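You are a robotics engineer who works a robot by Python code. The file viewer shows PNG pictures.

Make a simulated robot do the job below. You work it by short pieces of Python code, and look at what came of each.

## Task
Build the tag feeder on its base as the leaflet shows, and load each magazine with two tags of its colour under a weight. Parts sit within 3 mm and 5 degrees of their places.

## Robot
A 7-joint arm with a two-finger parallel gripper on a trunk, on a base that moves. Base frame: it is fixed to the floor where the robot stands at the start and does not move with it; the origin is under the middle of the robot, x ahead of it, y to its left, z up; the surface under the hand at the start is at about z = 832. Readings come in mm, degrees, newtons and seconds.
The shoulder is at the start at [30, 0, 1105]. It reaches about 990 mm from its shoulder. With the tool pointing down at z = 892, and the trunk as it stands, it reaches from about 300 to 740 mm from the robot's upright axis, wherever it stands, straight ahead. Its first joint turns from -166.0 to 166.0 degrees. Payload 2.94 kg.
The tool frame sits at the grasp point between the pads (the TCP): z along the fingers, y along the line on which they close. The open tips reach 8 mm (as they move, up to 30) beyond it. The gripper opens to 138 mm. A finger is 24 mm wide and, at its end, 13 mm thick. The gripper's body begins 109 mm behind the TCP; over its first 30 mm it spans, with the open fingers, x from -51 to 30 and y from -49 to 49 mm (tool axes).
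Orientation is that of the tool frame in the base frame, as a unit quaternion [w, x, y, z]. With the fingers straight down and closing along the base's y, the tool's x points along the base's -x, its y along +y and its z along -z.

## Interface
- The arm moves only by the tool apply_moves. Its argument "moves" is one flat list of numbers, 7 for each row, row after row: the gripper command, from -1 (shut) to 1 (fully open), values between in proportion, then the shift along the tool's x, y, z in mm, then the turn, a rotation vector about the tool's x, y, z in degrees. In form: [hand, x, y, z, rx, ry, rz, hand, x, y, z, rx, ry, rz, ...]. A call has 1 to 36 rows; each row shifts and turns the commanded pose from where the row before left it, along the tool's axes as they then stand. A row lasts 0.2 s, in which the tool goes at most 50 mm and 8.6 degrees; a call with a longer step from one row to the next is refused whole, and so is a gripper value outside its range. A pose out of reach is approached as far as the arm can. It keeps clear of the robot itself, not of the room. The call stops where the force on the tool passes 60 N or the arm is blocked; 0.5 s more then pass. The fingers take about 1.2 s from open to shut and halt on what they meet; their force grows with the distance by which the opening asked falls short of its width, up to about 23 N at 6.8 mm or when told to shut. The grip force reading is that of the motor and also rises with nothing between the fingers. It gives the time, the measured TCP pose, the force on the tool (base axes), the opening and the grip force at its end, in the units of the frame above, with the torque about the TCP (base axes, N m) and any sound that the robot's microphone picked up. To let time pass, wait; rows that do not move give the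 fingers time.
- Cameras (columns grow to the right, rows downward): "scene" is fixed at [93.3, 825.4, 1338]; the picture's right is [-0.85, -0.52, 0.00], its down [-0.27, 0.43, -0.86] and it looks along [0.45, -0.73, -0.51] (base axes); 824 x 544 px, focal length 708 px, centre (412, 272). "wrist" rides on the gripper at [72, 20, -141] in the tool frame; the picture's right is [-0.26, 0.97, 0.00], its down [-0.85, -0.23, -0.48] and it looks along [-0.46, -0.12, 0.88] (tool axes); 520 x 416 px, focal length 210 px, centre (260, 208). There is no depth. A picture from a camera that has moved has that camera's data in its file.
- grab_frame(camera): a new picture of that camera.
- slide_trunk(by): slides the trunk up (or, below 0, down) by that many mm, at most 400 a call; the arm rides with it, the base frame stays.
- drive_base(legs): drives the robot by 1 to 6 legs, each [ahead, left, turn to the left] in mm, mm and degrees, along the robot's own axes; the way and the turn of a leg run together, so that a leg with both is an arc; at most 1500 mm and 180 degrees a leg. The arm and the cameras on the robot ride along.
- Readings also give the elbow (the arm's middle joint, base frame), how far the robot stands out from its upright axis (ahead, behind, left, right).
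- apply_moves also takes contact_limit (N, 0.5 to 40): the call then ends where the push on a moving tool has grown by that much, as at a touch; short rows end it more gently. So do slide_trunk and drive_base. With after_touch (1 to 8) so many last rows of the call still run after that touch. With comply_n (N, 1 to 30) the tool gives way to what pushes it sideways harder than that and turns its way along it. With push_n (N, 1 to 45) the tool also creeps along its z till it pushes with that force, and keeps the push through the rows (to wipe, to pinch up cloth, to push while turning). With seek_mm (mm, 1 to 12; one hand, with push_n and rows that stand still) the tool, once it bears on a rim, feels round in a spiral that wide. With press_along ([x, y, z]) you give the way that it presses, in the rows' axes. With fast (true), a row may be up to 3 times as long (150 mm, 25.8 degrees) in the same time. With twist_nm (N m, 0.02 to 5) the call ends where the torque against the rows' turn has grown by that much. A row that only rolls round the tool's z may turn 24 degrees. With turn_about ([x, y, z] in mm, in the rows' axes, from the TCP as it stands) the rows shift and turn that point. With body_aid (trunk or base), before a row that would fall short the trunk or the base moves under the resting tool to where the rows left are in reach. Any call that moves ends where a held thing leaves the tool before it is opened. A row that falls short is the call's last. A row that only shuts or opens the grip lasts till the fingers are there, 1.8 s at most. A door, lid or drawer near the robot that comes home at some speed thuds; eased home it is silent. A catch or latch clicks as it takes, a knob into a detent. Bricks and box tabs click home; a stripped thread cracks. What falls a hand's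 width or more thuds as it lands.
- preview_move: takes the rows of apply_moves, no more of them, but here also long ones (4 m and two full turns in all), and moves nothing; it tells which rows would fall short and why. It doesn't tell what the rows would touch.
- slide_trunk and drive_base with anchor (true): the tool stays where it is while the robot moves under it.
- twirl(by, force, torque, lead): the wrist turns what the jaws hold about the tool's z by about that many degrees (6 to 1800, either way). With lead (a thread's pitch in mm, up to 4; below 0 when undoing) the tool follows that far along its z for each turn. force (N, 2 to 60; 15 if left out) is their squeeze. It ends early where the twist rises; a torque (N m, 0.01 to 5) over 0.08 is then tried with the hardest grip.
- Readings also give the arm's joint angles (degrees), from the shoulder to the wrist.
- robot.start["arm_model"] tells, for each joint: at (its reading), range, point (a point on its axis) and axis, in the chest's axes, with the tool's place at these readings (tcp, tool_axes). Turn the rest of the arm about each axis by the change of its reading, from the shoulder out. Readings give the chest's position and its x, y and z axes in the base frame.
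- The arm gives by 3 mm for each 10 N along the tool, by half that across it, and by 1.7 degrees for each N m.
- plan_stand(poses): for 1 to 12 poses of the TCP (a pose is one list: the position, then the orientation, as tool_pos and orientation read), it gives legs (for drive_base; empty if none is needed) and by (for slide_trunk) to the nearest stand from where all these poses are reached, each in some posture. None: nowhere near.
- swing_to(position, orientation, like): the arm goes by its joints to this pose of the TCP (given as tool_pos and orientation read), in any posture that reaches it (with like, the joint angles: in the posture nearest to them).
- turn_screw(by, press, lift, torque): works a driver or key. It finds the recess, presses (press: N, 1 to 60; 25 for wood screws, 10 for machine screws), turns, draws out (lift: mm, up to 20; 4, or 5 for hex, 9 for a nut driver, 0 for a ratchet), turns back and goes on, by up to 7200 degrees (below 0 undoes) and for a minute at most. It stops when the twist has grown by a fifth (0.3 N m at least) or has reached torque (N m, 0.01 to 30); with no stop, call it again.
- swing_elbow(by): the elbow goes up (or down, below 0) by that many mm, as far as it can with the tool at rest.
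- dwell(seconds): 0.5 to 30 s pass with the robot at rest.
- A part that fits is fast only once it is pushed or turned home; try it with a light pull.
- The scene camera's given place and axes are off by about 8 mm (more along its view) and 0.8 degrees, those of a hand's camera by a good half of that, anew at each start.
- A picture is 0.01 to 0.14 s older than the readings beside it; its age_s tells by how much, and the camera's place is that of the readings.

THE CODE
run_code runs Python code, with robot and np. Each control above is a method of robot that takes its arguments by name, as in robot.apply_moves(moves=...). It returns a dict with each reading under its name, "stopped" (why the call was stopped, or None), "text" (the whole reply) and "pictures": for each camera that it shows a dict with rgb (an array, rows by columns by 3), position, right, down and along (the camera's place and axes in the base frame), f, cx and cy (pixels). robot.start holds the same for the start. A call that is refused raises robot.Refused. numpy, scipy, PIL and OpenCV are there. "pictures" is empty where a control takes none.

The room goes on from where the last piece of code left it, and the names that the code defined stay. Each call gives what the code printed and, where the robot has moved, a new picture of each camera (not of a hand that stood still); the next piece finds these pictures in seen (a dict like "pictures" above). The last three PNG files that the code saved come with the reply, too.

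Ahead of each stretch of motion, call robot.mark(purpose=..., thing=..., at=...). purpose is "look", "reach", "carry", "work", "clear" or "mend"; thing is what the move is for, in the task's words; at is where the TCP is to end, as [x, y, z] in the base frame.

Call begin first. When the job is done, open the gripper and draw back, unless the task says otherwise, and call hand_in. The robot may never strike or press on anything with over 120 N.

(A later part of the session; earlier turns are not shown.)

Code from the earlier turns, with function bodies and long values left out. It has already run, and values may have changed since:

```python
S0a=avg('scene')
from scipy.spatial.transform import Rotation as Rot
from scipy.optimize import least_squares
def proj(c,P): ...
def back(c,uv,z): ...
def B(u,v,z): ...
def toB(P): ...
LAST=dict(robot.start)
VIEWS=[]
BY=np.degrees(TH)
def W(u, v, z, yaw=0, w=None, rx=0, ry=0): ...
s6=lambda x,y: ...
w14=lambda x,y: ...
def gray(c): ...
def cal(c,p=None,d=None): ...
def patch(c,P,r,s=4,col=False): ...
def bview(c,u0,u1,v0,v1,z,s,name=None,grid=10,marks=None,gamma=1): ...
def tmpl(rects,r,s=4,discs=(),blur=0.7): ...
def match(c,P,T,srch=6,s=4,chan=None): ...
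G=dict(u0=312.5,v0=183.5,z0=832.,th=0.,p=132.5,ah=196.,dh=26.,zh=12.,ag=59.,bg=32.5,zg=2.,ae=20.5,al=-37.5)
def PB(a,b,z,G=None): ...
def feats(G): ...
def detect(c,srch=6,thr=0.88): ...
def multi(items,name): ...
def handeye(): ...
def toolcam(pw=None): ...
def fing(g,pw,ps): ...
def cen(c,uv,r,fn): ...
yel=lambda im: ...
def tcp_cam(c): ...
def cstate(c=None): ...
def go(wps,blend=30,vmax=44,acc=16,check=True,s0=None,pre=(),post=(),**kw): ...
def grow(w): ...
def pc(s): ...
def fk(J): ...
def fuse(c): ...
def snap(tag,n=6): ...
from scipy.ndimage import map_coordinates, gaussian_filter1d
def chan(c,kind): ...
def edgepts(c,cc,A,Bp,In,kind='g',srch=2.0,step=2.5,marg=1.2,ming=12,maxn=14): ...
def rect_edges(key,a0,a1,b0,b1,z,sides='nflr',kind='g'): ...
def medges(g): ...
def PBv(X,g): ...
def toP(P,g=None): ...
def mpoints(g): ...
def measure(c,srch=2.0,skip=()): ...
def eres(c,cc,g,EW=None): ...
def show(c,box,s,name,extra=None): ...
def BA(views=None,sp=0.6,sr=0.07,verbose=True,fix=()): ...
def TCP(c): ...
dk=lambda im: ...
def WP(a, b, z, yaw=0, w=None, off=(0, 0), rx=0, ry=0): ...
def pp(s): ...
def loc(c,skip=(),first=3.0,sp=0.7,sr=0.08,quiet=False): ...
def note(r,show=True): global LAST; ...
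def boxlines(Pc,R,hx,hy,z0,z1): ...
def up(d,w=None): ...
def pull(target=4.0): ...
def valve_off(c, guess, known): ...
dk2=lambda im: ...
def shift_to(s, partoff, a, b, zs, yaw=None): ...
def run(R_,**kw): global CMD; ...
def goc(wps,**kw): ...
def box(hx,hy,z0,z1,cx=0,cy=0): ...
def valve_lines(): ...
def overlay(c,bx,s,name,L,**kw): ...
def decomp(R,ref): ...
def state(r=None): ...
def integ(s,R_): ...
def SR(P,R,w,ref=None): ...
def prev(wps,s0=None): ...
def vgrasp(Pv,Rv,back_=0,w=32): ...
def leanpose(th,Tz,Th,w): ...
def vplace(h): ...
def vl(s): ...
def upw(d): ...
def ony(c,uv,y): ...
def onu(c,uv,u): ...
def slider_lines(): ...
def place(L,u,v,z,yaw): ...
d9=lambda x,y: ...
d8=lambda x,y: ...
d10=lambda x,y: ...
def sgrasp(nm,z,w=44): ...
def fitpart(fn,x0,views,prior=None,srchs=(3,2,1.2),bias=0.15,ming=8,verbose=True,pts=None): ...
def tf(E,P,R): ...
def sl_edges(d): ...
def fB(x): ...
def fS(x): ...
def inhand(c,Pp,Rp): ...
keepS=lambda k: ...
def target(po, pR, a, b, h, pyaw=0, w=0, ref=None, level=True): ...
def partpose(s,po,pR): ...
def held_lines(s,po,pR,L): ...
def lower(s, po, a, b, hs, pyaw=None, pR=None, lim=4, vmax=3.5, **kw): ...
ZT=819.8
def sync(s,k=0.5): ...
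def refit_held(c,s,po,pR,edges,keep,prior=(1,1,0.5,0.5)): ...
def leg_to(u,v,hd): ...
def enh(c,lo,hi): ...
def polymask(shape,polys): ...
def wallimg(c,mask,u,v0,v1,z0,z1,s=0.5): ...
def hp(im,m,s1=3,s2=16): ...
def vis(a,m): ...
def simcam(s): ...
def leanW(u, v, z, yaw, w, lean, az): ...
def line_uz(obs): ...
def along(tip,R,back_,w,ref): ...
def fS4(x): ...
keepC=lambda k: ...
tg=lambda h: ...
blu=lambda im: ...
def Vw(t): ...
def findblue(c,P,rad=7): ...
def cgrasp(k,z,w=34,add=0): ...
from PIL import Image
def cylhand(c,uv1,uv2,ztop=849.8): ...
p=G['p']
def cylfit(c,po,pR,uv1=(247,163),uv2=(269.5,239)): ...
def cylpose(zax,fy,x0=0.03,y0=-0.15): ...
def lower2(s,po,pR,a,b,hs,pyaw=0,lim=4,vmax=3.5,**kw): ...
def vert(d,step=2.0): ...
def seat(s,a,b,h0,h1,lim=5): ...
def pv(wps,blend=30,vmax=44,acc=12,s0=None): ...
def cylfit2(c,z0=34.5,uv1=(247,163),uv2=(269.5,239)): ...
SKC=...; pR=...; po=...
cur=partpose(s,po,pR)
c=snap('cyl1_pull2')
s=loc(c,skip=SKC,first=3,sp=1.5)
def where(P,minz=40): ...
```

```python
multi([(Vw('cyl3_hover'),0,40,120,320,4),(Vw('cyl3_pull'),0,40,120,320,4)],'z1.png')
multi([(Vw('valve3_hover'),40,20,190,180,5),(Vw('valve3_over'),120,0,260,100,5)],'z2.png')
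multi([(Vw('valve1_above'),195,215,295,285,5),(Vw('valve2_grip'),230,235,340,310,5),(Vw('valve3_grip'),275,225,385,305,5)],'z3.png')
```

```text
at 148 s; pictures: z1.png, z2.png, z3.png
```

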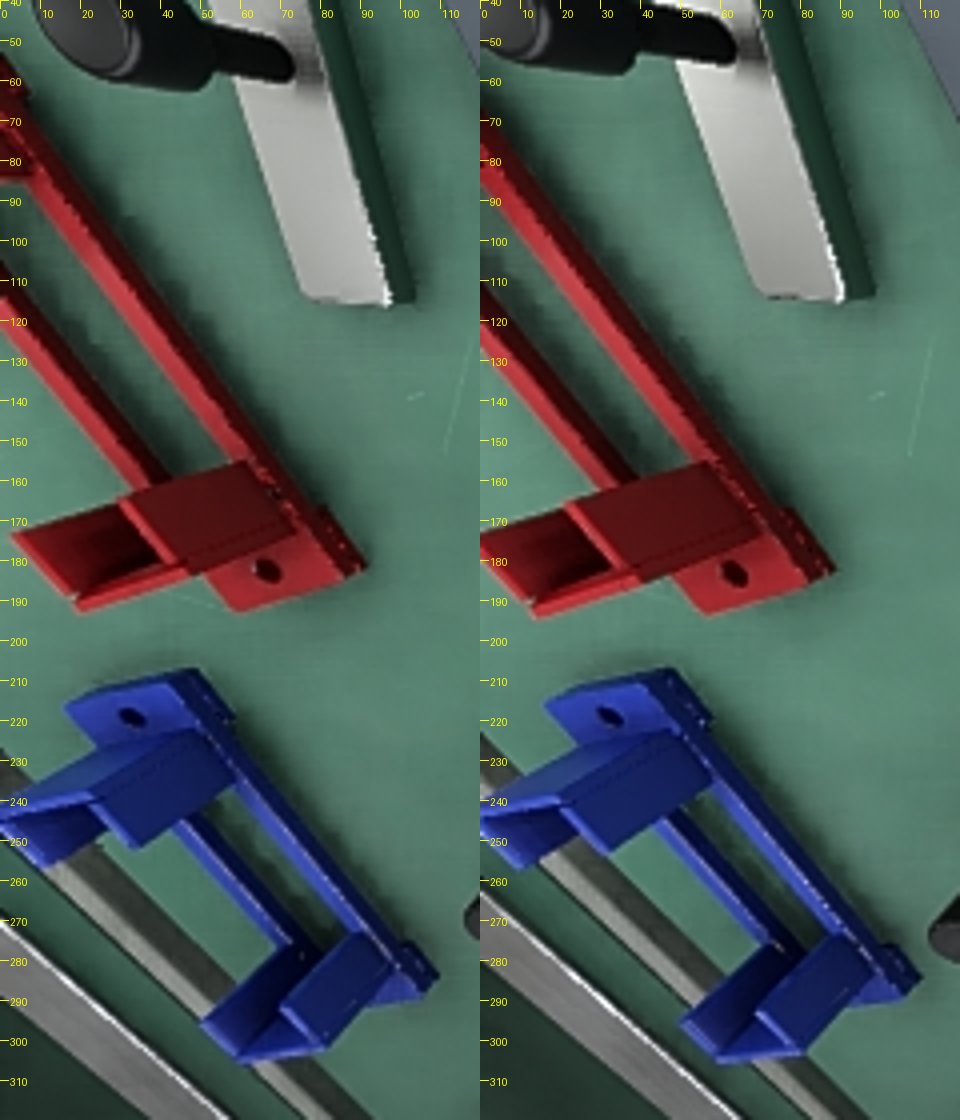

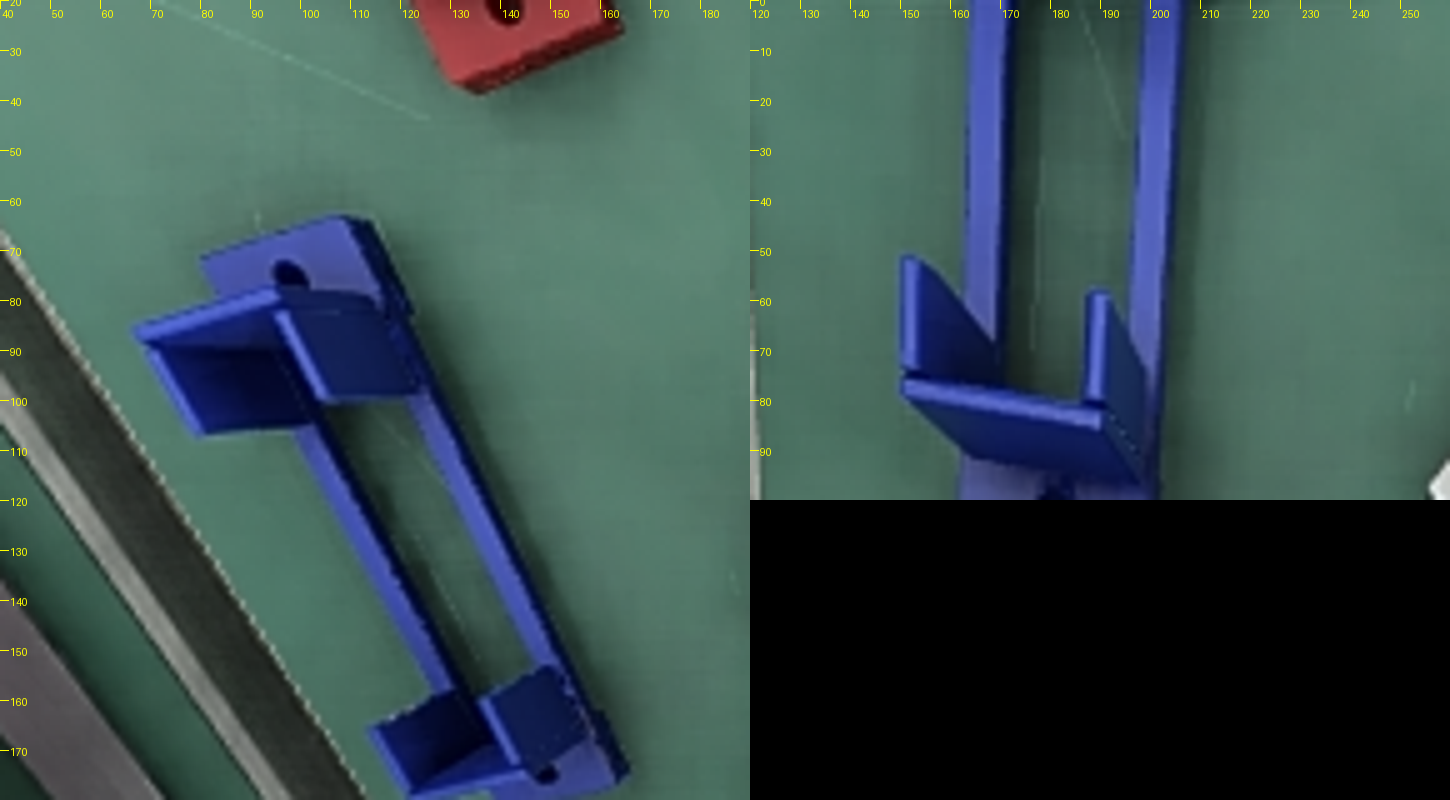

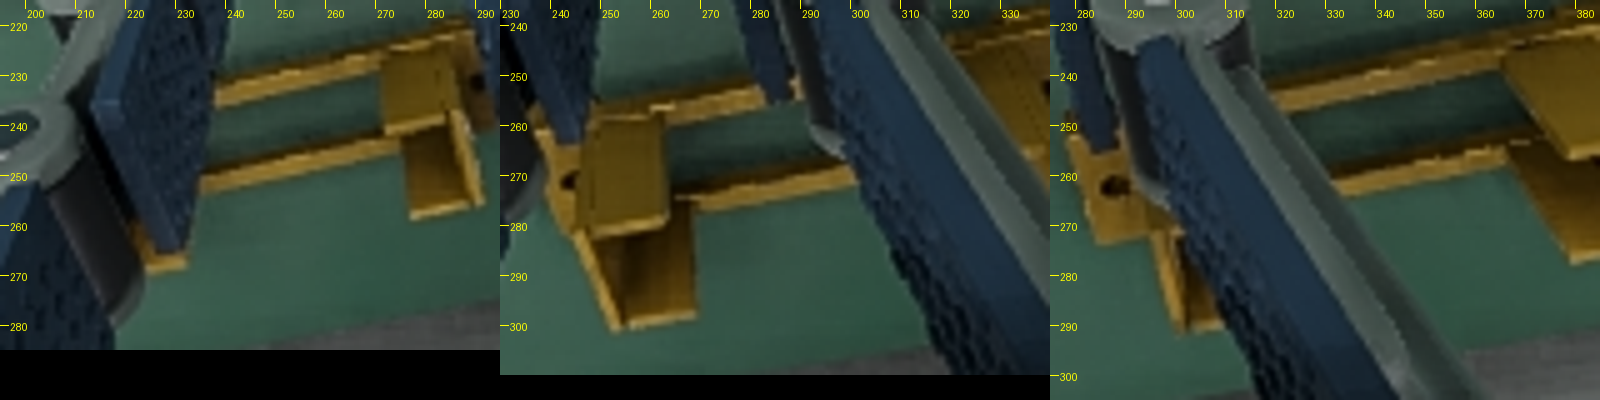

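```python
MG=dict(L=62.,Wd=15.,hf=9.,xh=55.,xe=48.5,xs=32.,wt=13.5,ht=40.)
def mpts(d):
    Q={}
    for sx in(-1,1):
        Q['h',sx]=(sx*d['xh'],0,d['hf'])
        for sy in(-1,1):
            Q['f',sx,sy]=(sx*d['L'],sy*d['Wd'],d['hf']); Q['b',sx,sy]=(sx*d['L'],sy*d['Wd'],0); Q['e',sx,sy]=(sx*d['xe'],sy*d['wt'],d['ht']); Q['s',sx,sy]=(sx*d['xs'],sy*d['wt'],d['ht'])
    return Q
obs=[('valve3_hover',{('h',-1):(97.6,74.4),('h',1):(149.4,174.6),('f',-1,-1):(80,71.4),('f',-1,1):(108.6,63),('e',-1,-1):(66.2,85.4),('e',-1,1):(94.4,77.2),('s',-1,-1):(79.8,107),('s',-1,1):(105.6,100.6),('s',1,-1):(113.2,165.4),('s',1,1):(137.6,159.4),('e',1,-1):(122,179.4),('b',1,1):(166,174.5)}),
('cyl3_hover',{('h',-1):(33,219),('f',-1,-1):(16,216.5),('f',-1,1):(42.5,208),('s',-1,1):(34.2,252),('s',-1,-1):(11,256.7),('s',1,-1):(50,295.7),('e',1,-1):(60.7,305.7),('e',1,1):(81.2,302),('s',1,1):(71,291.5),('f',1,1):(106,289),('b',-1,1):(49.5,206.7),('b',1,1):(109.7,284.5)})]
ks=list(MG)
def res(x):
    d=dict(zip(ks,x[3:])); Q=mpts(d); R=Rot.from_euler('z',x[2]+BY,degrees=True); P=B(x[0],x[1],ZT); out=[]
    for t,O in obs:
        cc=cal(Vw(t))
        for k,uv in O.items(): out+=list(proj(cc,P+R.apply(Q[k]))-uv)
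    return np.array(out)
rr=least_squares(res,[455,-195,0]+list(MG.values()),loss='soft_l1',f_scale=0.5); print(rr.x[:3],dict(zip(ks,np.round(rr.x[3:],2))),np.round(rr.fun,1))
MG.update(zip(ks,rr.x[3:])); MP={'blue':rr.x[:3]}
```

```text
[ 456.73 -203.57   -2.  ] {'L': np.float64(62.64), 'Wd': np.float64(16.84), 'hf': np.float64(8.46), 'xh': np.float64(56.06), 'xe': np.float64(48.82), 'xs': np.float64(29.96), 'wt': np.float64(14.39), 'ht': np.float64(39.26)} [ 0.8  0.4  0.   0.3  0.2  0.5  0.7 -0.1  0.8  0.  -0.1 -0.  -0.1  0.2  0.4 -1.   0.4 -0.  -0.5  0.2  0.6  1.5  0.3  0.  -0.2 -0.9 -0.5 -0.6 -0.7  2.1  0.2
  0.1 -0.3  0.  -0.4 -0.6 -0.6 -0.2 -0.2  0.1  0.1 -0.  -0.1 -0.1 -0.7 -0.2  0.1 -0.5]
at 148 s; pictures: none, as the robot has not moved
```

```python
P=PBv([1.5,66,5],G); W_=where(P); print(W_)
its=[]
for t in ['sliderA_set2','sliderB_set','cyl2_pull','cyl1_pull2','sliderA_hover','after_drive']:
    v=Vw(t); uv=proj(cal(v),P); x,y=int(uv[0]),int(uv[1])
    if 30<x<490 and 0<y<400: its.append((v,x-30,max(y-25,0),x+30,max(y-25,0)+50,5)); print(t)
multi(its[:3],'z1.png'); multi(its[3:],'z2.png')
```

```text
[('start', array([240., 134.]), 404), ('valve3_lay', array([384., 154.]), 212), ('valve3_laid', array([388., 156.]), 207), ('valve3_lean', array([387., 170.]), 212), ('valve3_regrip', array([387., 171.]), 209), ('sliderA_hover', array([172., 159.]), 200), ('sliderA_set', array([169., 159.]), 198), ('sliderA_set2', array([168., 159.]), 194), ('sliderB_hover', array([328., 113.]), 184), ('sliderB_set', array([330., 113.]), 178), ('after_drive', array([71., 99.]), 312), ('sliderC_hover', array([323., 277.]), 352), ('sliderC_set', array([324., 279.]), 349), ('cyl2_hover', array([312.,  17.]), 199), ('cyl2_hook', array([313.,  23.]), 193), ('cyl1_hover', array([140.,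  78.]), 214), ('cyl1_set', array([139.,  75.]), 207), ('cyl1_pull', array([132.,  75.]), 202), ('cyl1_lift', array([137.,  75.]), 208), ('cyl1_press', array([130.,  75.]), 199), ('cyl1_pull2', array([131.,  75.]), 199)]
sliderA_set2
sliderB_set
cyl2_pull
cyl1_pull2
sliderA_hover
after_drive
at 148 s; pictures: z1.png, z2.png
```

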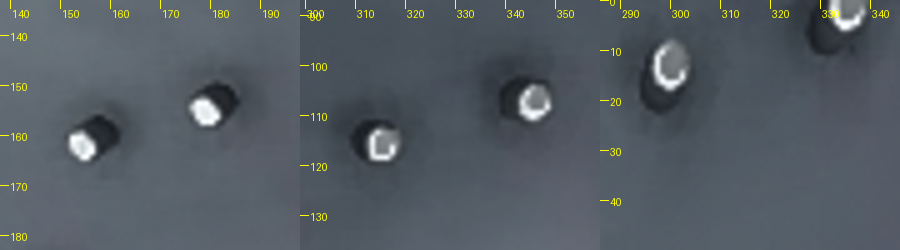

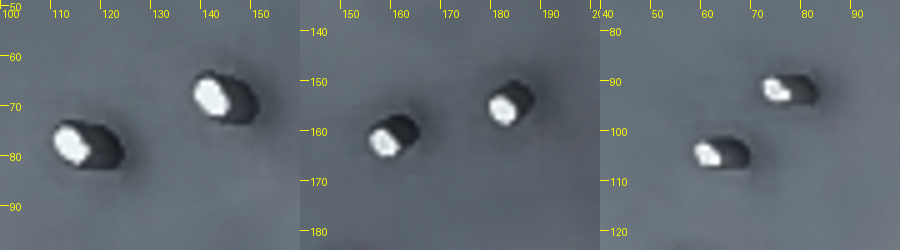

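```python
from scipy import ndimage as ndi
import cv2
def pintop(v,P):
    cc=cal(v); z=(P-cc['position'])@cc['along']
    if z<50: return None
    uv=proj(cc,P); r=int(5.5*cc['f']/z)+2
    if not(r+1<uv[0]<519-r and r+1<uv[1]<300): return None
    x0,y0=int(uv[0])-r,int(uv[1])-r; im=v['rgb'][y0:y0+2*r+1,x0:x0+2*r+1].astype(float).mean(2)
    big=cv2.resize(im,None,fx=4,fy=4,interpolation=cv2.INTER_CUBIC); bg=np.median(np.r_[im[0],im[-1],im[:,0],im[:,-1]])
    if big.max()<bg+70: return None
    m=(big>bg+0.33*(big.max()-bg)); lab,n=ndi.label(m); k=lab[np.unravel_index(big.argmax(),big.shape)]
    pts=np.argwhere(lab==k)[:,::-1].astype(np.int32); hull=cv2.convexHull(pts); M=cv2.moments(hull)
    if M['m00']<10: return None
    ex=np.pi*(2.7*cc['f']/z*4)**2*abs(((P-cc['position'])/np.linalg.norm(P-cc['position']))[2])
    return np.array([x0+(M['m10']/M['m00']+.5)/4,y0+(M['m01']/M['m00']+.5)/4]),M['m00']/ex
PIN={}
for k in(-1,0,1):
    for sg in(-1,1):
        X=np.array([1.5,k*p+sg*56,9.])
        for it in range(2):
            O=[]
            for v in VIEWS:
                if 'd' not in v or len(v.get('ei',[]))<40: continue
                q=pintop(v,PBv(X,G))
                if q is not None and 0.7<q[1]<1.8: O.append((cal(v),q[0],v['tag'],q[1]))
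            if len(O)<3: break
            rr=least_squares(lambda x:np.concatenate([proj(o[0],PBv(x,G))-o[1] for o in O]),X,loss='cauchy',f_scale=0.3); X=rr.x
        PIN[k,sg]=X; print(k,sg,X,X[1]-k*p,len(O),np.median(abs(rr.fun)),np.median([o[3] for o in O]))
```

```text
-1 -1 [   0.8  -187.22    7.06] -55.19370319062838 10 0.1539496737680608 0.8325930924253677
-1 1 [  0.83 -77.27   6.91] 54.762435254021526 14 0.08468340181753398 0.7860495628653401
0 -1 [  0.79 -55.2    6.95] -55.200782242746016 14 0.11341083146860598 0.8076721416859435
0 1 [ 0.85 54.78  7.21] 54.78196804920515 11 0.07725325166593677 0.754916253266316
1 -1 [ 0.83 76.82  7.13] -55.21212154137554 11 0.057159389119391335 0.7714842526876684
1 1 [  0.88 186.77   6.95] 54.73564574009214 11 0.14063928145188243 0.9654967700527476
at 148 s; pictures: none, as the robot has not moved
```

```python
print('chest',toB(np.array(LAST['chest position'])))
for z in(855,930):
    for u in(360,370,380,390,780,790,800,810,820):
        t=prev([W(420,308,z,0,20),W(u,308,z,0,20)]); print(z,u-103,t[:110])
v=VIEWS[-1]; cc=cal(v); Pt,Rt=TCP(v)
def intool(v,uv,ax,val):
    cc=cal(v); Pt,Rt=TCP(v); d=Rt.inv().apply(back(cc,np.array(uv,float),0)-cc['position']); o=Rt.inv().apply(cc['position']-Pt); return o+d*(val-o[ax])/d[ax]
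for uv in[(287,191),(297,221),(299,192),(313,221),(225,206),(212,242),(283,176),(270,177)]: print(uv,intool(v,uv,0,13.5))
```

```text
chest [  73.67  306.89 1104.9 ]
855 257 would fall short: row 2 (row 2: joint 4 at its end (1 is at the shoulder); short by 12.0 mm and 0.0 degrees; t
855 267 every row is in reach
855 277 every row is in reach
855 287 every row is in reach
855 677 every row is in reach
855 687 every row is in reach
855 697 every row is in reach
855 707 every row is in reach
855 717 every row is in reach
930 257 every row is in reach
930 267 every row is in reach
930 277 every row is in reach
930 287 every row is in reach
930 677 every row is in reach
930 687 every row is in reach
930 697 every row is in reach
930 707 every row is in reach
930 717 would fall short: row 2 (row 2: the arm is stretched; short by 9.0 mm and 0.0 degrees; the last pose is in rea
(287, 191) [ 13.5   22.2  -11.59]
(297, 221) [ 13.5   22.92 -49.68]
(299, 192) [ 13.5   29.3  -17.36]
(313, 221) [ 13.5   30.32 -52.76]
(225, 206) [ 13.5  -21.29 -11.71]
(212, 242) [ 13.5  -22.29 -51.67]
(283, 176) [13.5  22.38 17.7 ]
(270, 177) [13.5  12.09 22.75]
at 148 s; pictures: scene, wrist
```

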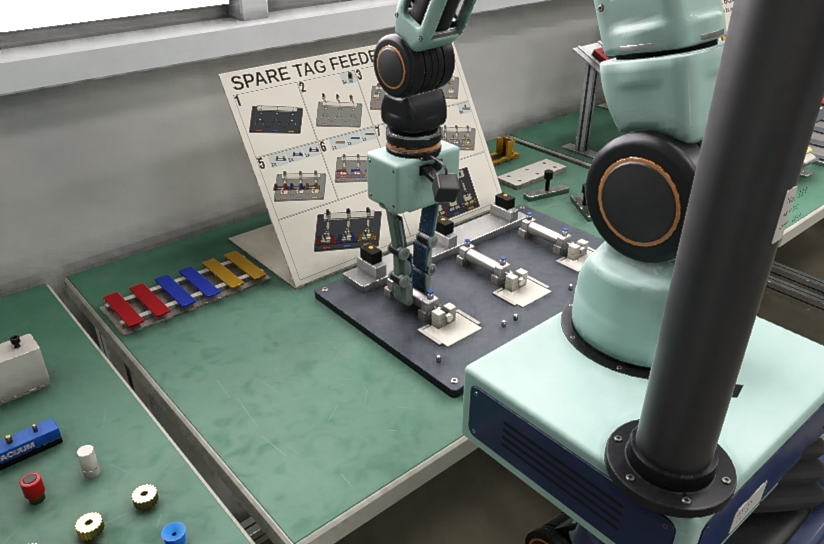

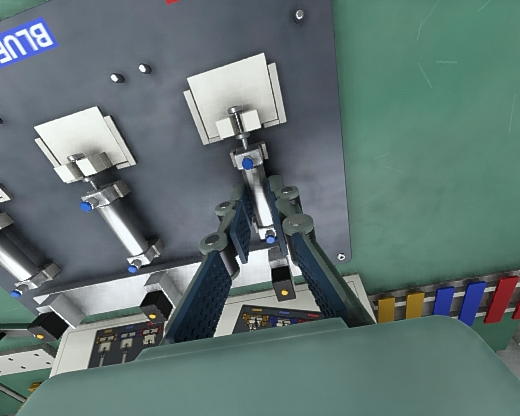

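```python
def bhit(o,D,BX):
    with np.errstate(divide='ignore',invalid='ignore'):
        t0=(BX[None,:,0]-o)/D[:,None]; t1=(BX[None,:,1]-o)/D[:,None]
    lo=np.minimum(t0,t1).max(2); hi=np.maximum(t0,t1).min(2); return np.where((lo<hi)&(hi>0),lo,np.inf).min(1)
EDG=[(np.array(a),ax) for ax in range(3) for a in [np.insert([i,j],ax,0) for i in(0,1) for j in(0,1)]]
def bpoint(BX,ids,fr): return BX[ids,0]+(BX[ids,1]-BX[ids,0])*fr
def raysof(cc,uv): return cc['along']+(uv[:,:1]-cc['cx'])/cc['f']*cc['right']+(uv[:,1:]-cc['cy'])/cc['f']*cc['down']
def hue(kind,im):
    r,g,b=im[...,0]+4,im[...,1]+4,im[...,2]+4
    return {'red':lambda:r/np.maximum(g,b)-1.45,'blue':lambda:np.minimum(b/g-1.55,(r/g-0.68)*3),'gold':lambda:np.minimum(np.minimum(r/b-1.6,(r/g-1.02)*4),g/b-1.25)}[kind]()
def silm(v,P,R,BX,kind,srch,step=2.5,ymax=None):
    cc=cal(v); o=R.inv().apply(cc['position']-P); ids=[];fr=[];ax_=[]
    for i,bx in enumerate(BX):
        for a,ax in EDG:
            f0=a.astype(float); f1=f0.copy(); f1[ax]=1; E=P+R.apply(bx[0]+(bx[1]-bx[0])*np.array([f0,f1]))
            if ((E-cc['position'])@cc['along']<25).any(): continue
            L=np.linalg.norm(np.diff(proj(cc,E),axis=0))
            if L<4: continue
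            n=int(min(14,max(1,(L-3)/step)))
            for t in (np.linspace(1.8/L,1-1.8/L,n) if n>1 else [0.5]): f=f0.copy(); f[ax]=t; ids.append(i); fr.append(f); ax_.append(ax)
    if not ids: return None
    ids=np.array(ids); fr=np.array(fr); ax_=np.array(ax_); X=bpoint(BX,ids,fr); uv=proj(cc,P+R.apply(X)); t=proj(cc,P+R.apply(X+np.eye(3)[ax_]*0.5))-uv; t/=np.linalg.norm(t,axis=1,keepdims=True); n=np.stack([-t[:,1],t[:,0]],1)
    hit=lambda q:np.isfinite(bhit(o,R.inv().apply(raysof(cc,q)),BX))
    hp,hm=hit(uv+0.15*n),hit(uv-0.15*n); n[hp]*=-1; ok=(hp!=hm)&~hit(uv+1.2*n)&~hit(uv+2.6*n)&hit(uv-1*n)&hit(uv-2.0*n)
    h,w=v['rgb'].shape[:2]; ok&=(uv[:,0]>6)&(uv[:,0]<w-6)&(uv[:,1]>6)&(uv[:,1]<h-6)
    if 'f32' not in v: v['f32']=v['rgb'].astype(np.float32)
    ds=np.arange(-srch-2.5,srch+2.51,0.125); out=[]
    for i in np.where(ok)[0]:
        Q=uv[i]+ds[:,None,None]*n[i]+np.array([-.7,0,.7])[None,:,None]*t[i]
        pr=np.stack([map_coordinates(v['f32'][...,k],[Q[...,1]-.5,Q[...,0]-.5],order=1,mode='nearest').mean(1) for k in range(3)],1)
        ins=(kind(pr) if callable(kind) else hue(kind,pr))>0; J=np.where(ins[:-1]&~ins[1:])[0]; J=J[(J>=17)&(J<len(ds)-18)]
        if not len(J): continue
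        j=J[np.argmin(abs(ds[J]))]
        for it in range(2):
            if j<14 or j>len(ds)-16: j=None; break
            ci,co=pr[j-13],pr[j+14]; d=co-ci
            if d@d<25**2: j=None; break
            f=(pr[j-13:j+15]-ci)@d/(d@d); k=np.where((f[:-1]<.5)&(f[1:]>=.5))[0]; k=k[np.argmin(abs(k-13))]; off=ds[j-13+k]+0.125*(.5-f[k])/(f[k+1]-f[k]); j=j-13+k
        if j is not None: out.append((i,off))
    if not out: return None
    I=np.array([o_[0] for o_ in out]); return dict(cc=cc,ids=ids[I],fr=fr[I],n=n[I],uv=uv[I]+np.array([o_[1] for o_ in out])[:,None]*n[I],tag=v.get('tag'))
def silfit(fn,x0,views,prior,srchs=(4,2,1.2),verbose=True):
    # fn(x) -> list of (P,R,BX,kind); views: list of (view, index of the body)
    x=np.array(x0,float); x0=x.copy()
    for sr_ in srchs:
        F=fn(x); M=[(silm(v,*F[k],sr_),k) for v,k in views]; M=[m for m in M if m[0] is not None]
        def res(x,split=False):
            F=fn(x); out=[((proj(m['cc'],F[k][0]+F[k][1].apply(bpoint(F[k][2],m['ids'],m['fr'])))-m['uv'])*m['n']).sum(1)/0.3 for m,k in M]
            return out if split else np.concatenate(out+[(x-x0)/np.array(prior)])
        rr=least_squares(res,x,loss='cauchy',f_scale=1.5 if sr_<3 else 4); x=rr.x
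    if verbose: print('fit',x,'\n sd',np.sqrt(np.diag(np.linalg.pinv(rr.jac.T@rr.jac))),[(m['tag'],len(e),round(float(np.median(abs(e))*0.3),2)) for (m,k),e in zip(M,res(x,True))])
    global LM; LM=M
    return x
def magboxes(d):
    BX=[]
    def add(x0,x1,y0,y1,z0,z1): BX.append([[min(x0,x1),min(y0,y1),z0],[max(x0,x1),max(y0,y1),z1]])
    for sx in(-1,1):
        add(sx*d['xi'],sx*d['L'],-d['Wd'],d['Wd'],0,d['hf']); add(sx*(d['xe']-d['t']),sx*d['xe'],-d['wt'],d['wt'],d['hf']-.1,d['ht'])
        add(-d['xi']-.1,d['xi']+.1,sx*d['wi'],sx*d['Wd'],d['hr'],d['hf'])
        for sy in(-1,1): add(sx*d['xs'],sx*d['xe'],sy*(d['wt']-d['t']),sy*d['wt'],d['hf']-.1,d['ht'])
    return np.array(BX)
def blines(P,R,BX): return [P+R.apply(l) for b in BX for l in box((b[1,0]-b[0,0])/2,(b[1,1]-b[0,1])/2,b[0,2],b[1,2],(b[1,0]+b[0,0])/2,(b[1,1]+b[0,1])/2)]
def Rb(yaw): return Rot.from_euler('z',yaw+BY,degrees=True)
MD=dict(L=62.,Wd=16.5,hf=8.4,xi=46.,xe=48.3,xs=30.,wt=14.,ht=39.,t=2.6,wi=11.5,hr=3.5)
def mfn(x):
    d=dict(zip(MD,x[3:])); return [(B(x[0],x[1],ZT),Rb(x[2]),magboxes(d),'blue')]
vs=[(Vw(t),0) for t in ['valve3_hover','valve3_over','valve3_around','valve3_g2','cyl3_hover','cyl3_set','cyl3_pull','valve1_hover']]
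x=silfit(mfn,list(MP['blue'])+list(MD.values()),vs,[3,3,2]+[1.5]*len(MD)); print(dict(zip(MD,np.round(x[3:],2))))
F=mfn(x)[0]
I1=overlay(Vw('valve3_hover'),(55,50,180,190),5,'z.png',blines(*F[:3])); I2=overlay(Vw('cyl3_hover'),(0,195,125,320),5,'z.png',blines(*F[:3]))
O=Image.new('RGB',(1250,700)); O.paste(I1,(0,0)); O.paste(I2,(625,0)); O.save('z.png')
```

```text
fit [ 456.88 -202.42   -1.48   61.16   16.44   10.52   51.16   48.68   29.91   14.46   40.8     1.73   11.6     8.82] 
 sd [0.05 0.05 0.06 0.07 0.05 0.08 0.39 0.08 0.07 0.08 0.1  0.13 0.06 0.08] [('valve3_hover', 89, 0.65), ('valve3_over', 77, 0.41), ('valve3_around', 73, 0.18), ('valve3_g2', 72, 0.24), ('cyl3_hover', 79, 0.23), ('cyl3_set', 87, 0.21), ('cyl3_pull', 87, 0.18), ('valve1_hover', 64, 0.41)]
{'L': np.float64(61.16), 'Wd': np.float64(16.44), 'hf': np.float64(10.52), 'xi': np.float64(51.16), 'xe': np.float64(48.68), 'xs': np.float64(29.91), 'wt': np.float64(14.46), 'ht': np.float64(40.8), 't': np.float64(1.73), 'wi': np.float64(11.6), 'hr': np.float64(8.82)}
at 148 s; pictures: z.png
```

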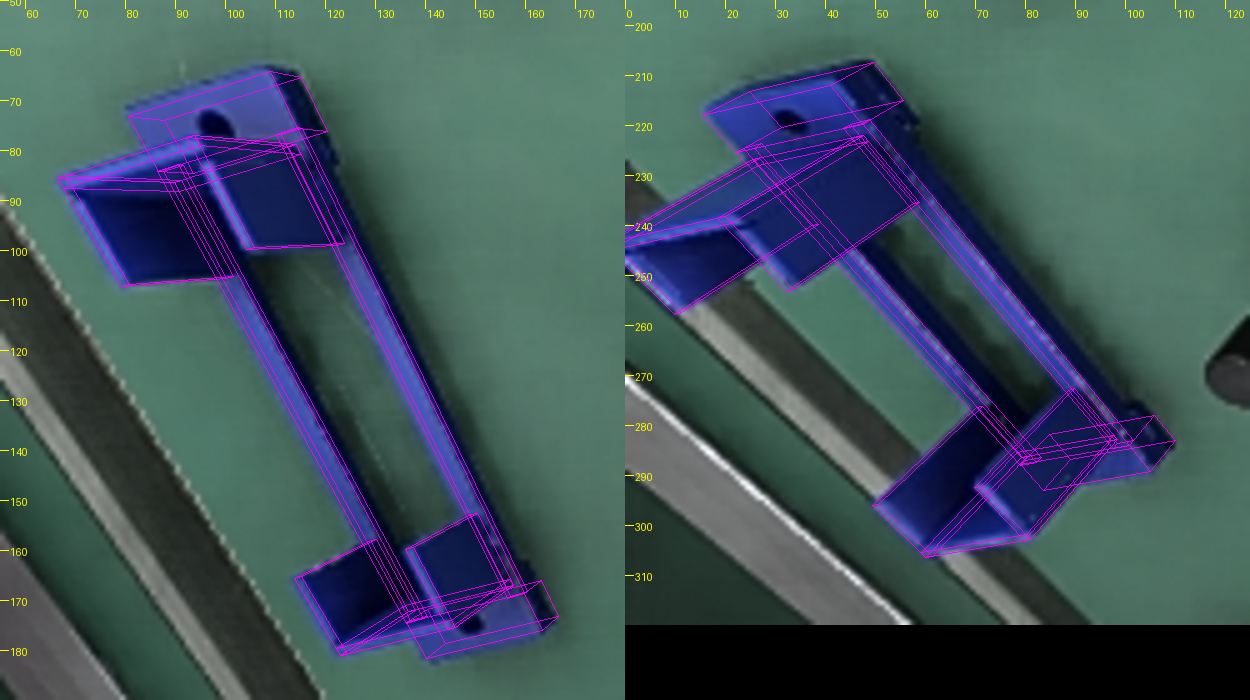

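```python
v=Vw('cyl3_hover')
for nm,uv in [('dark blue rail',(75,250)),('dark inner',(70,280)),('top',(30,215)),('wall',(42,238)),('shadow',(68,262)),('pad',(238,215)),('pad2',(205,300)),('pad3',(320,290)),('red dark',(35,106)),('red in',(28,178)),('red wall',(50,168)),('plate',(150,130))]: print(nm,v['rgb'][uv[1],uv[0]])
v=Vw('valve3_hover')
for nm,uv in [('dark',(85,96)),('rail',(137,120)),('wall',(110,90)),('top',(105,70)),('shadow',(106,105))]: print(nm,v['rgb'][uv[1],uv[0]])
v=Vw('valve2_grip')
for nm,uv in [('gold wall',(255,270)),('in',(258,287)),('top',(285,273)),('rail side',(285,270))]: print(nm,v['rgb'][uv[1],uv[0]])
```

```text
dark blue rail [13 22 75]
dark inner [ 2  6 37]
top [ 46  64 165]
wall [20 32 92]
shadow [26 37 40]
pad [38 55 71]
pad2 [25 36 46]
pad3 [18 27 35]
red dark [36 37 32]
red in [43  3  4]
red wall [77 18 18]
plate [ 77 112  98]
dark [ 5 12 55]
rail [ 0 11 57]
wall [17 31 81]
top [ 72  84 164]
shadow [13 21 34]
gold wall [84 64 14]
in [38 26  3]
top [124 101  42]
rail side [51 35  1]
at 148 s; pictures: none, as the robot has not moved
```

```python
def hue(kind,im):
    r,g,b=im[...,0]+4,im[...,1]+4,im[...,2]+4
    return {'red':lambda:r/np.maximum(g,b)-1.45,'blue':lambda:b/g-1.6,'gold':lambda:np.minimum(np.minimum(r/b-1.6,(r/g-1.02)*4),g/b-1.25)}[kind]()
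def mfn(x):
    d=dict(zip(MD,x[4:])); return [(B(x[0],x[1],x[3]),Rb(x[2]),magboxes(d),'blue')]
x=silfit(mfn,[456.9,-202.5,-1.6,ZT]+list(MD.values()),vs,[3,3,2,1]+[1.5]*len(MD)); print(dict(zip(MD,np.round(x[4:],2))))
F=mfn(x)[0]
I1=overlay(Vw('valve3_hover'),(55,50,180,190),5,'z.png',blines(*F[:3])); I2=overlay(Vw('cyl3_hover'),(0,195,125,320),5,'z.png',blines(*F[:3]))
O=Image.new('RGB',(1250,700)); O.paste(I1,(0,0)); O.paste(I2,(625,0)); O.save('z.png'); xb=x
ims=[bview(Vw('cyl3_hover'),240,400,-180,-90,ZT+9,4),bview(Vw('mid1'),240,400,-180,-90,ZT+9,4),bview(Vw('valve3_hover'),240,400,-180,-90,ZT+9,4)]
O=Image.new('RGB',(1080,640)); [O.paste(I,(360*i,0)) for i,I in enumerate(ims)]; O.save('z2.png')
ims=[bview(Vw(t),690,770,-230,-70,ZT+9,4) for t in['valve1_above','valve2_grip','valve3_grip','valve3_over']]
O=Image.new('RGB',(1280,640)); [O.paste(I,(640*(i%2),320*(i//2))) for i,I in enumerate(ims)]; O.save('z3.png')
```

```text
fit [ 456.78 -202.63   -1.47  819.51   62.31   16.22   10.71   45.37   48.88   29.9    14.43   40.85    1.67   11.85    4.26] 
 sd [0.03 0.05 0.05 0.11 0.05 0.06 0.14 0.35 0.04 0.05 0.05 0.12 0.09 0.07 0.1 ] [('valve3_hover', 121, 0.48), ('valve3_over', 88, 0.73), ('valve3_around', 100, 0.59), ('valve3_g2', 91, 0.44), ('cyl3_hover', 130, 0.16), ('cyl3_set', 136, 0.17), ('cyl3_pull', 133, 0.16), ('valve1_hover', 94, 0.37)]
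{'L': np.float64(62.31), 'Wd': np.float64(16.22), 'hf': np.float64(10.71), 'xi': np.float64(45.37), 'xe': np.float64(48.88), 'xs': np.float64(29.9), 'wt': np.float64(14.43), 'ht': np.float64(40.85), 't': np.float64(1.67), 'wi': np.float64(11.85), 'hr': np.float64(4.26)}
at 148 s; pictures: z.png, z2.png, z3.png
```

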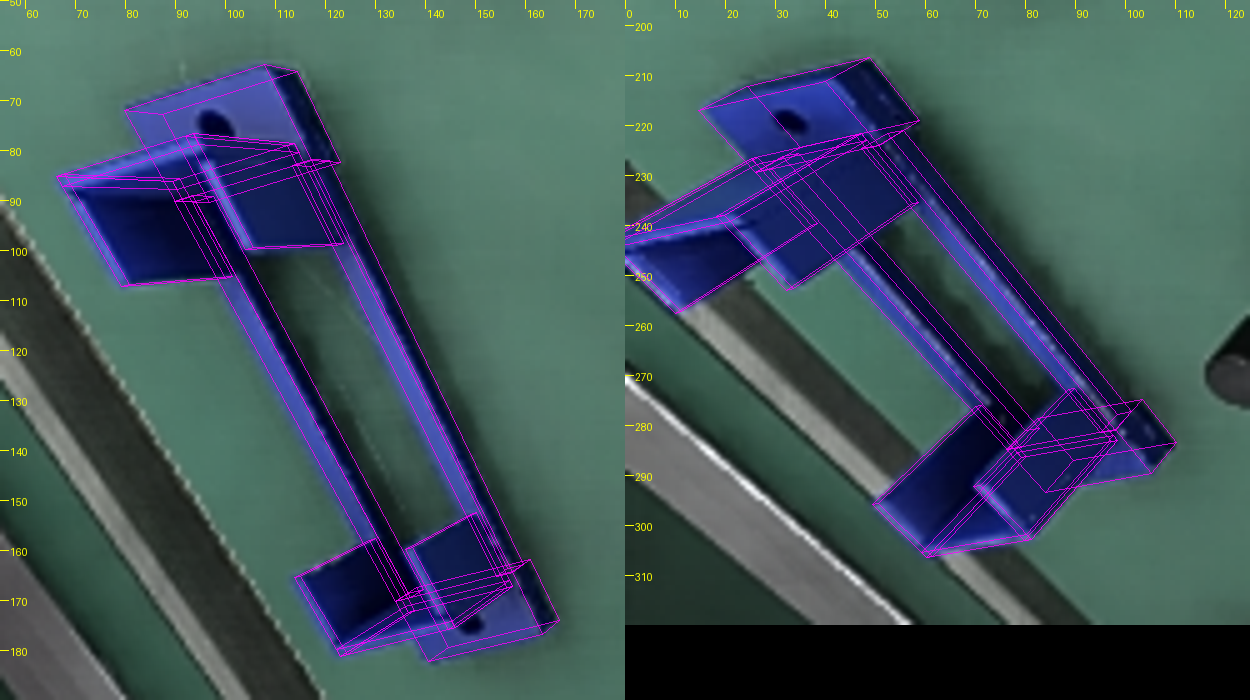

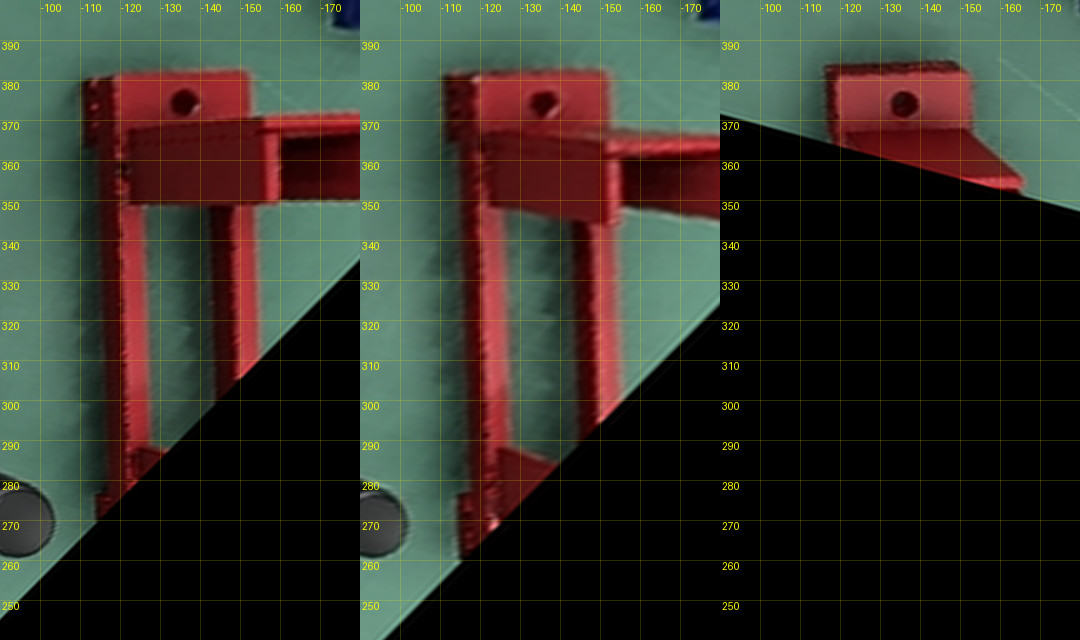

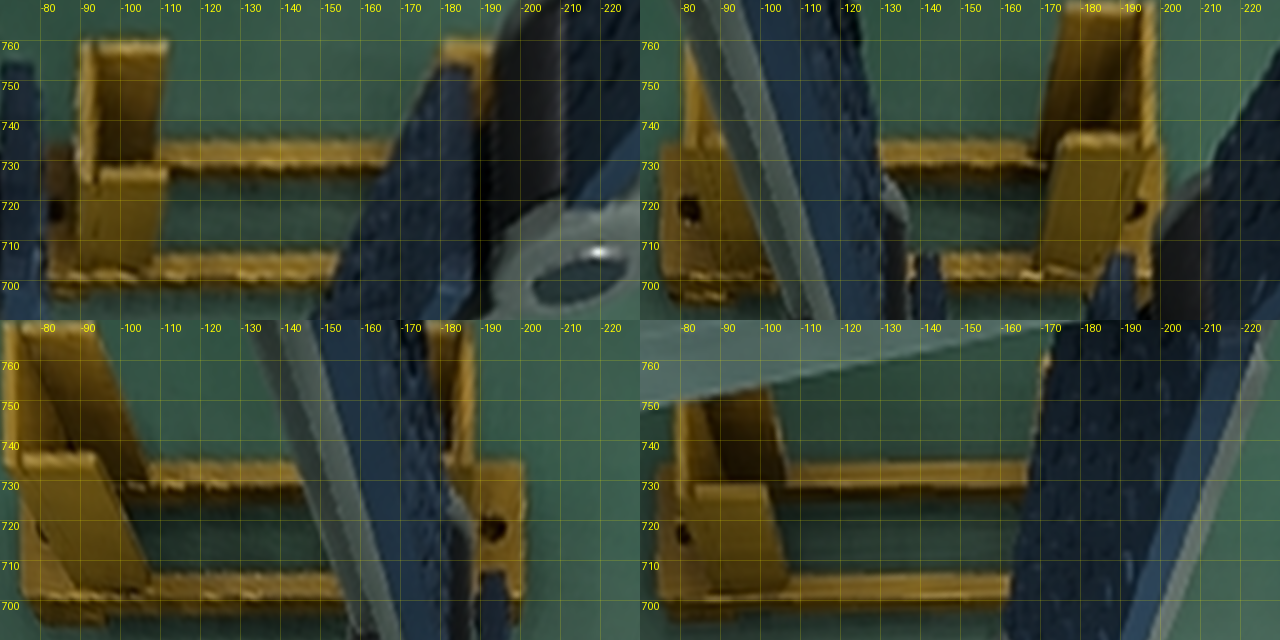

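```python
MD=dict(zip(MD,xb[4:])); MD['t']=2.5
VB=[('valve3_hover','blue'),('valve3_over','blue'),('valve3_around','blue'),('valve3_g2','blue'),('cyl3_hover','blue'),('cyl3_pull','blue'),('valve1_hover','blue'),('cyl3_hover','red'),('cyl3_set','red'),('valve3_hover','red'),('valve1_above','gold'),('valve2_grip','gold'),('valve3_grip','gold'),('valve3_over','gold')]
M0={'blue':np.array([456.8,-202.6,-1.5]),'red':np.array([319.5,-137.3,1.5]),'gold':np.array([716.5,-137.5,90.3])}
nm=len(MD)
def mfn(x):
    BX=magboxes(dict(zip(MD,x[:nm]))); out=[]
    for i,(t,k) in enumerate(VB):
        d=x[nm+4*i:nm+4*i+4]; out.append((B(M0[k][0]+d[0],M0[k][1]+d[1],ZT+d[3]),Rb(M0[k][2]+d[2]),BX,k))
    return out
x=silfit(mfn,list(MD.values())+[0]*(4*len(VB)),[(Vw(t),i) for i,(t,k) in enumerate(VB)],[1]*nm+[2,2,1,0.4]*len(VB),srchs=(3,1.5,1),verbose=False)
print(dict(zip(MD,np.round(x[:nm],2))))
for i,(t,k) in enumerate(VB): print(t,k,M0[k]+x[nm+4*i:nm+4*i+3],x[nm+4*i+3])
xj=x; F=mfn(x)
I1=overlay(Vw('valve3_g2'),(130,0,240,120),6,'z.png',blines(*F[3][:3])); I2=overlay(Vw('valve2_grip'),(230,215,350,310),6,'z.png',blines(*F[11][:3]))
O=Image.new('RGB',(1380,720)); O.paste(I1,(0,0)); O.paste(I2,(660,0)); O.save('z.png')
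```

```text
{'L': np.float64(62.47), 'Wd': np.float64(16.13), 'hf': np.float64(10.65), 'xi': np.float64(45.16), 'xe': np.float64(48.86), 'xs': np.float64(30.04), 'wt': np.float64(14.56), 'ht': np.float64(40.35), 't': np.float64(2.01), 'wi': np.float64(11.8), 'hr': np.float64(4.13)}
valve3_hover blue [ 456.97 -203.11   -2.05] 0.38135951901150067
valve3_over blue [ 456.82 -202.54   -1.15] -0.31348120549333824
valve3_around blue [ 457.18 -202.82   -1.09] -0.00012434253137936436
valve3_g2 blue [ 455.95 -202.72   -1.25] 0.12989080944048537
cyl3_hover blue [ 456.88 -202.32   -1.91] -0.02384037803010002
cyl3_pull blue [ 456.48 -202.17   -1.84] 0.1708379163132028
valve1_hover blue [ 457.12 -202.91   -1.62] -0.9857181483074562
cyl3_hover red [ 319.19 -136.72    2.02] 0.005147899939052013
cyl3_set red [ 319.19 -137.11    2.08] -0.1984729884102091
valve3_hover red [ 321.14 -135.26    1.93] 6.314039538045047
valve1_above gold [ 717.44 -138.04   90.57] 0.05194353102199267
valve2_grip gold [ 717.02 -138.13   90.09] 0.07723840920467522
valve3_grip gold [ 716.98 -138.41   90.31] -0.10636683341594061
valve3_over gold [ 716.93 -137.26   90.77] 0.005515194302693283
at 148 s; pictures: z.png
```

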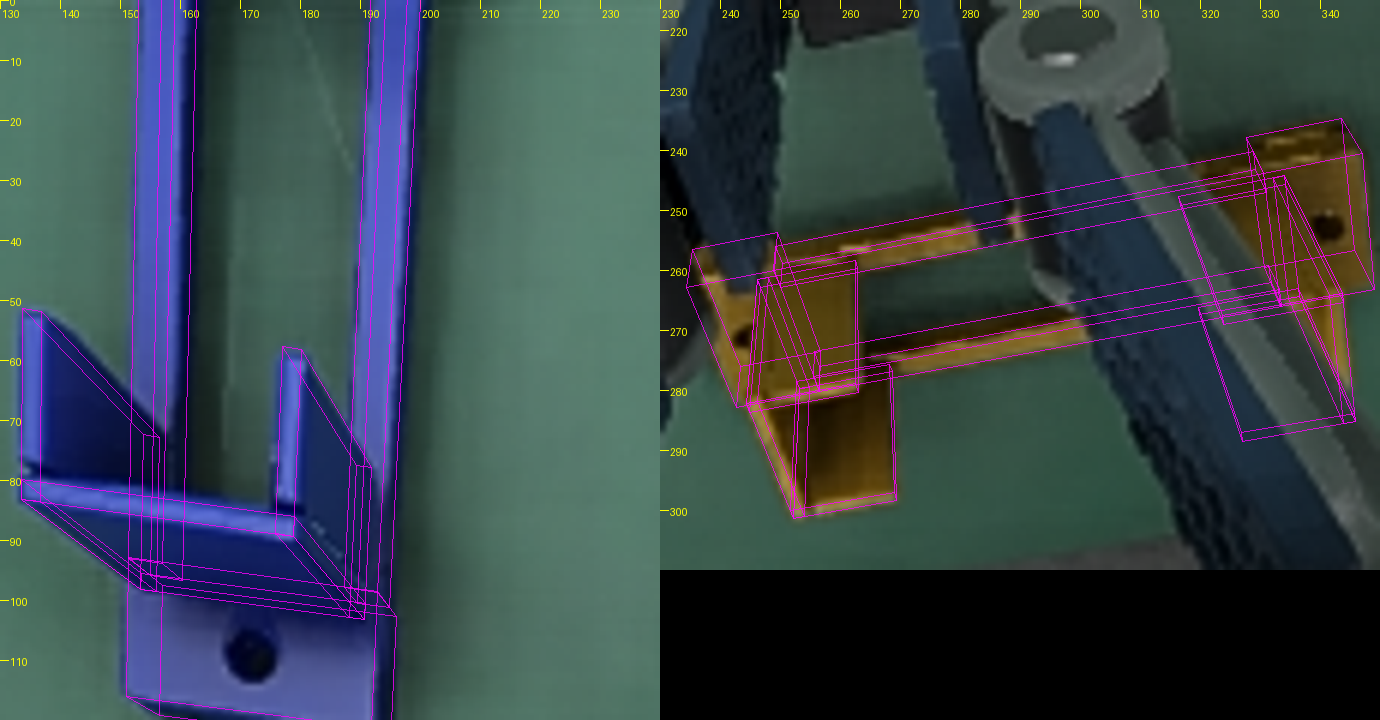

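```python
MD=dict(zip(MD,xj[:nm])); MD['t']=2.6; MBX=magboxes(MD)
MP={'blue':np.array([456.8,-202.6,-1.6]),'red':np.array([319.2,-136.9,2.0]),'gold':np.array([717.1,-138.1,90.3])}
L=[]
for u in(300,400,500,600,700): L.append(np.array([B(u,-280,ZT),B(u,-280,1200)]))
L.append(np.array([B(250,-280,ZT),B(750,-280,ZT)]))
overlay(S0a,(480,0,824,240),4,'z1.png',L,tick=20)
ims=[Image.fromarray(Vw(t)['rgb']) for t in['start','mid1','valve1_hover','valve3_hover','valve3_over','valve3_lean']]
O=Image.new('RGB',(1560,832)); [O.paste(I,(520*(i%3),416*(i//3))) for i,I in enumerate(ims)]; O.save('z2.png')
```

```text
at 148 s; pictures: z1.png, z2.png
```

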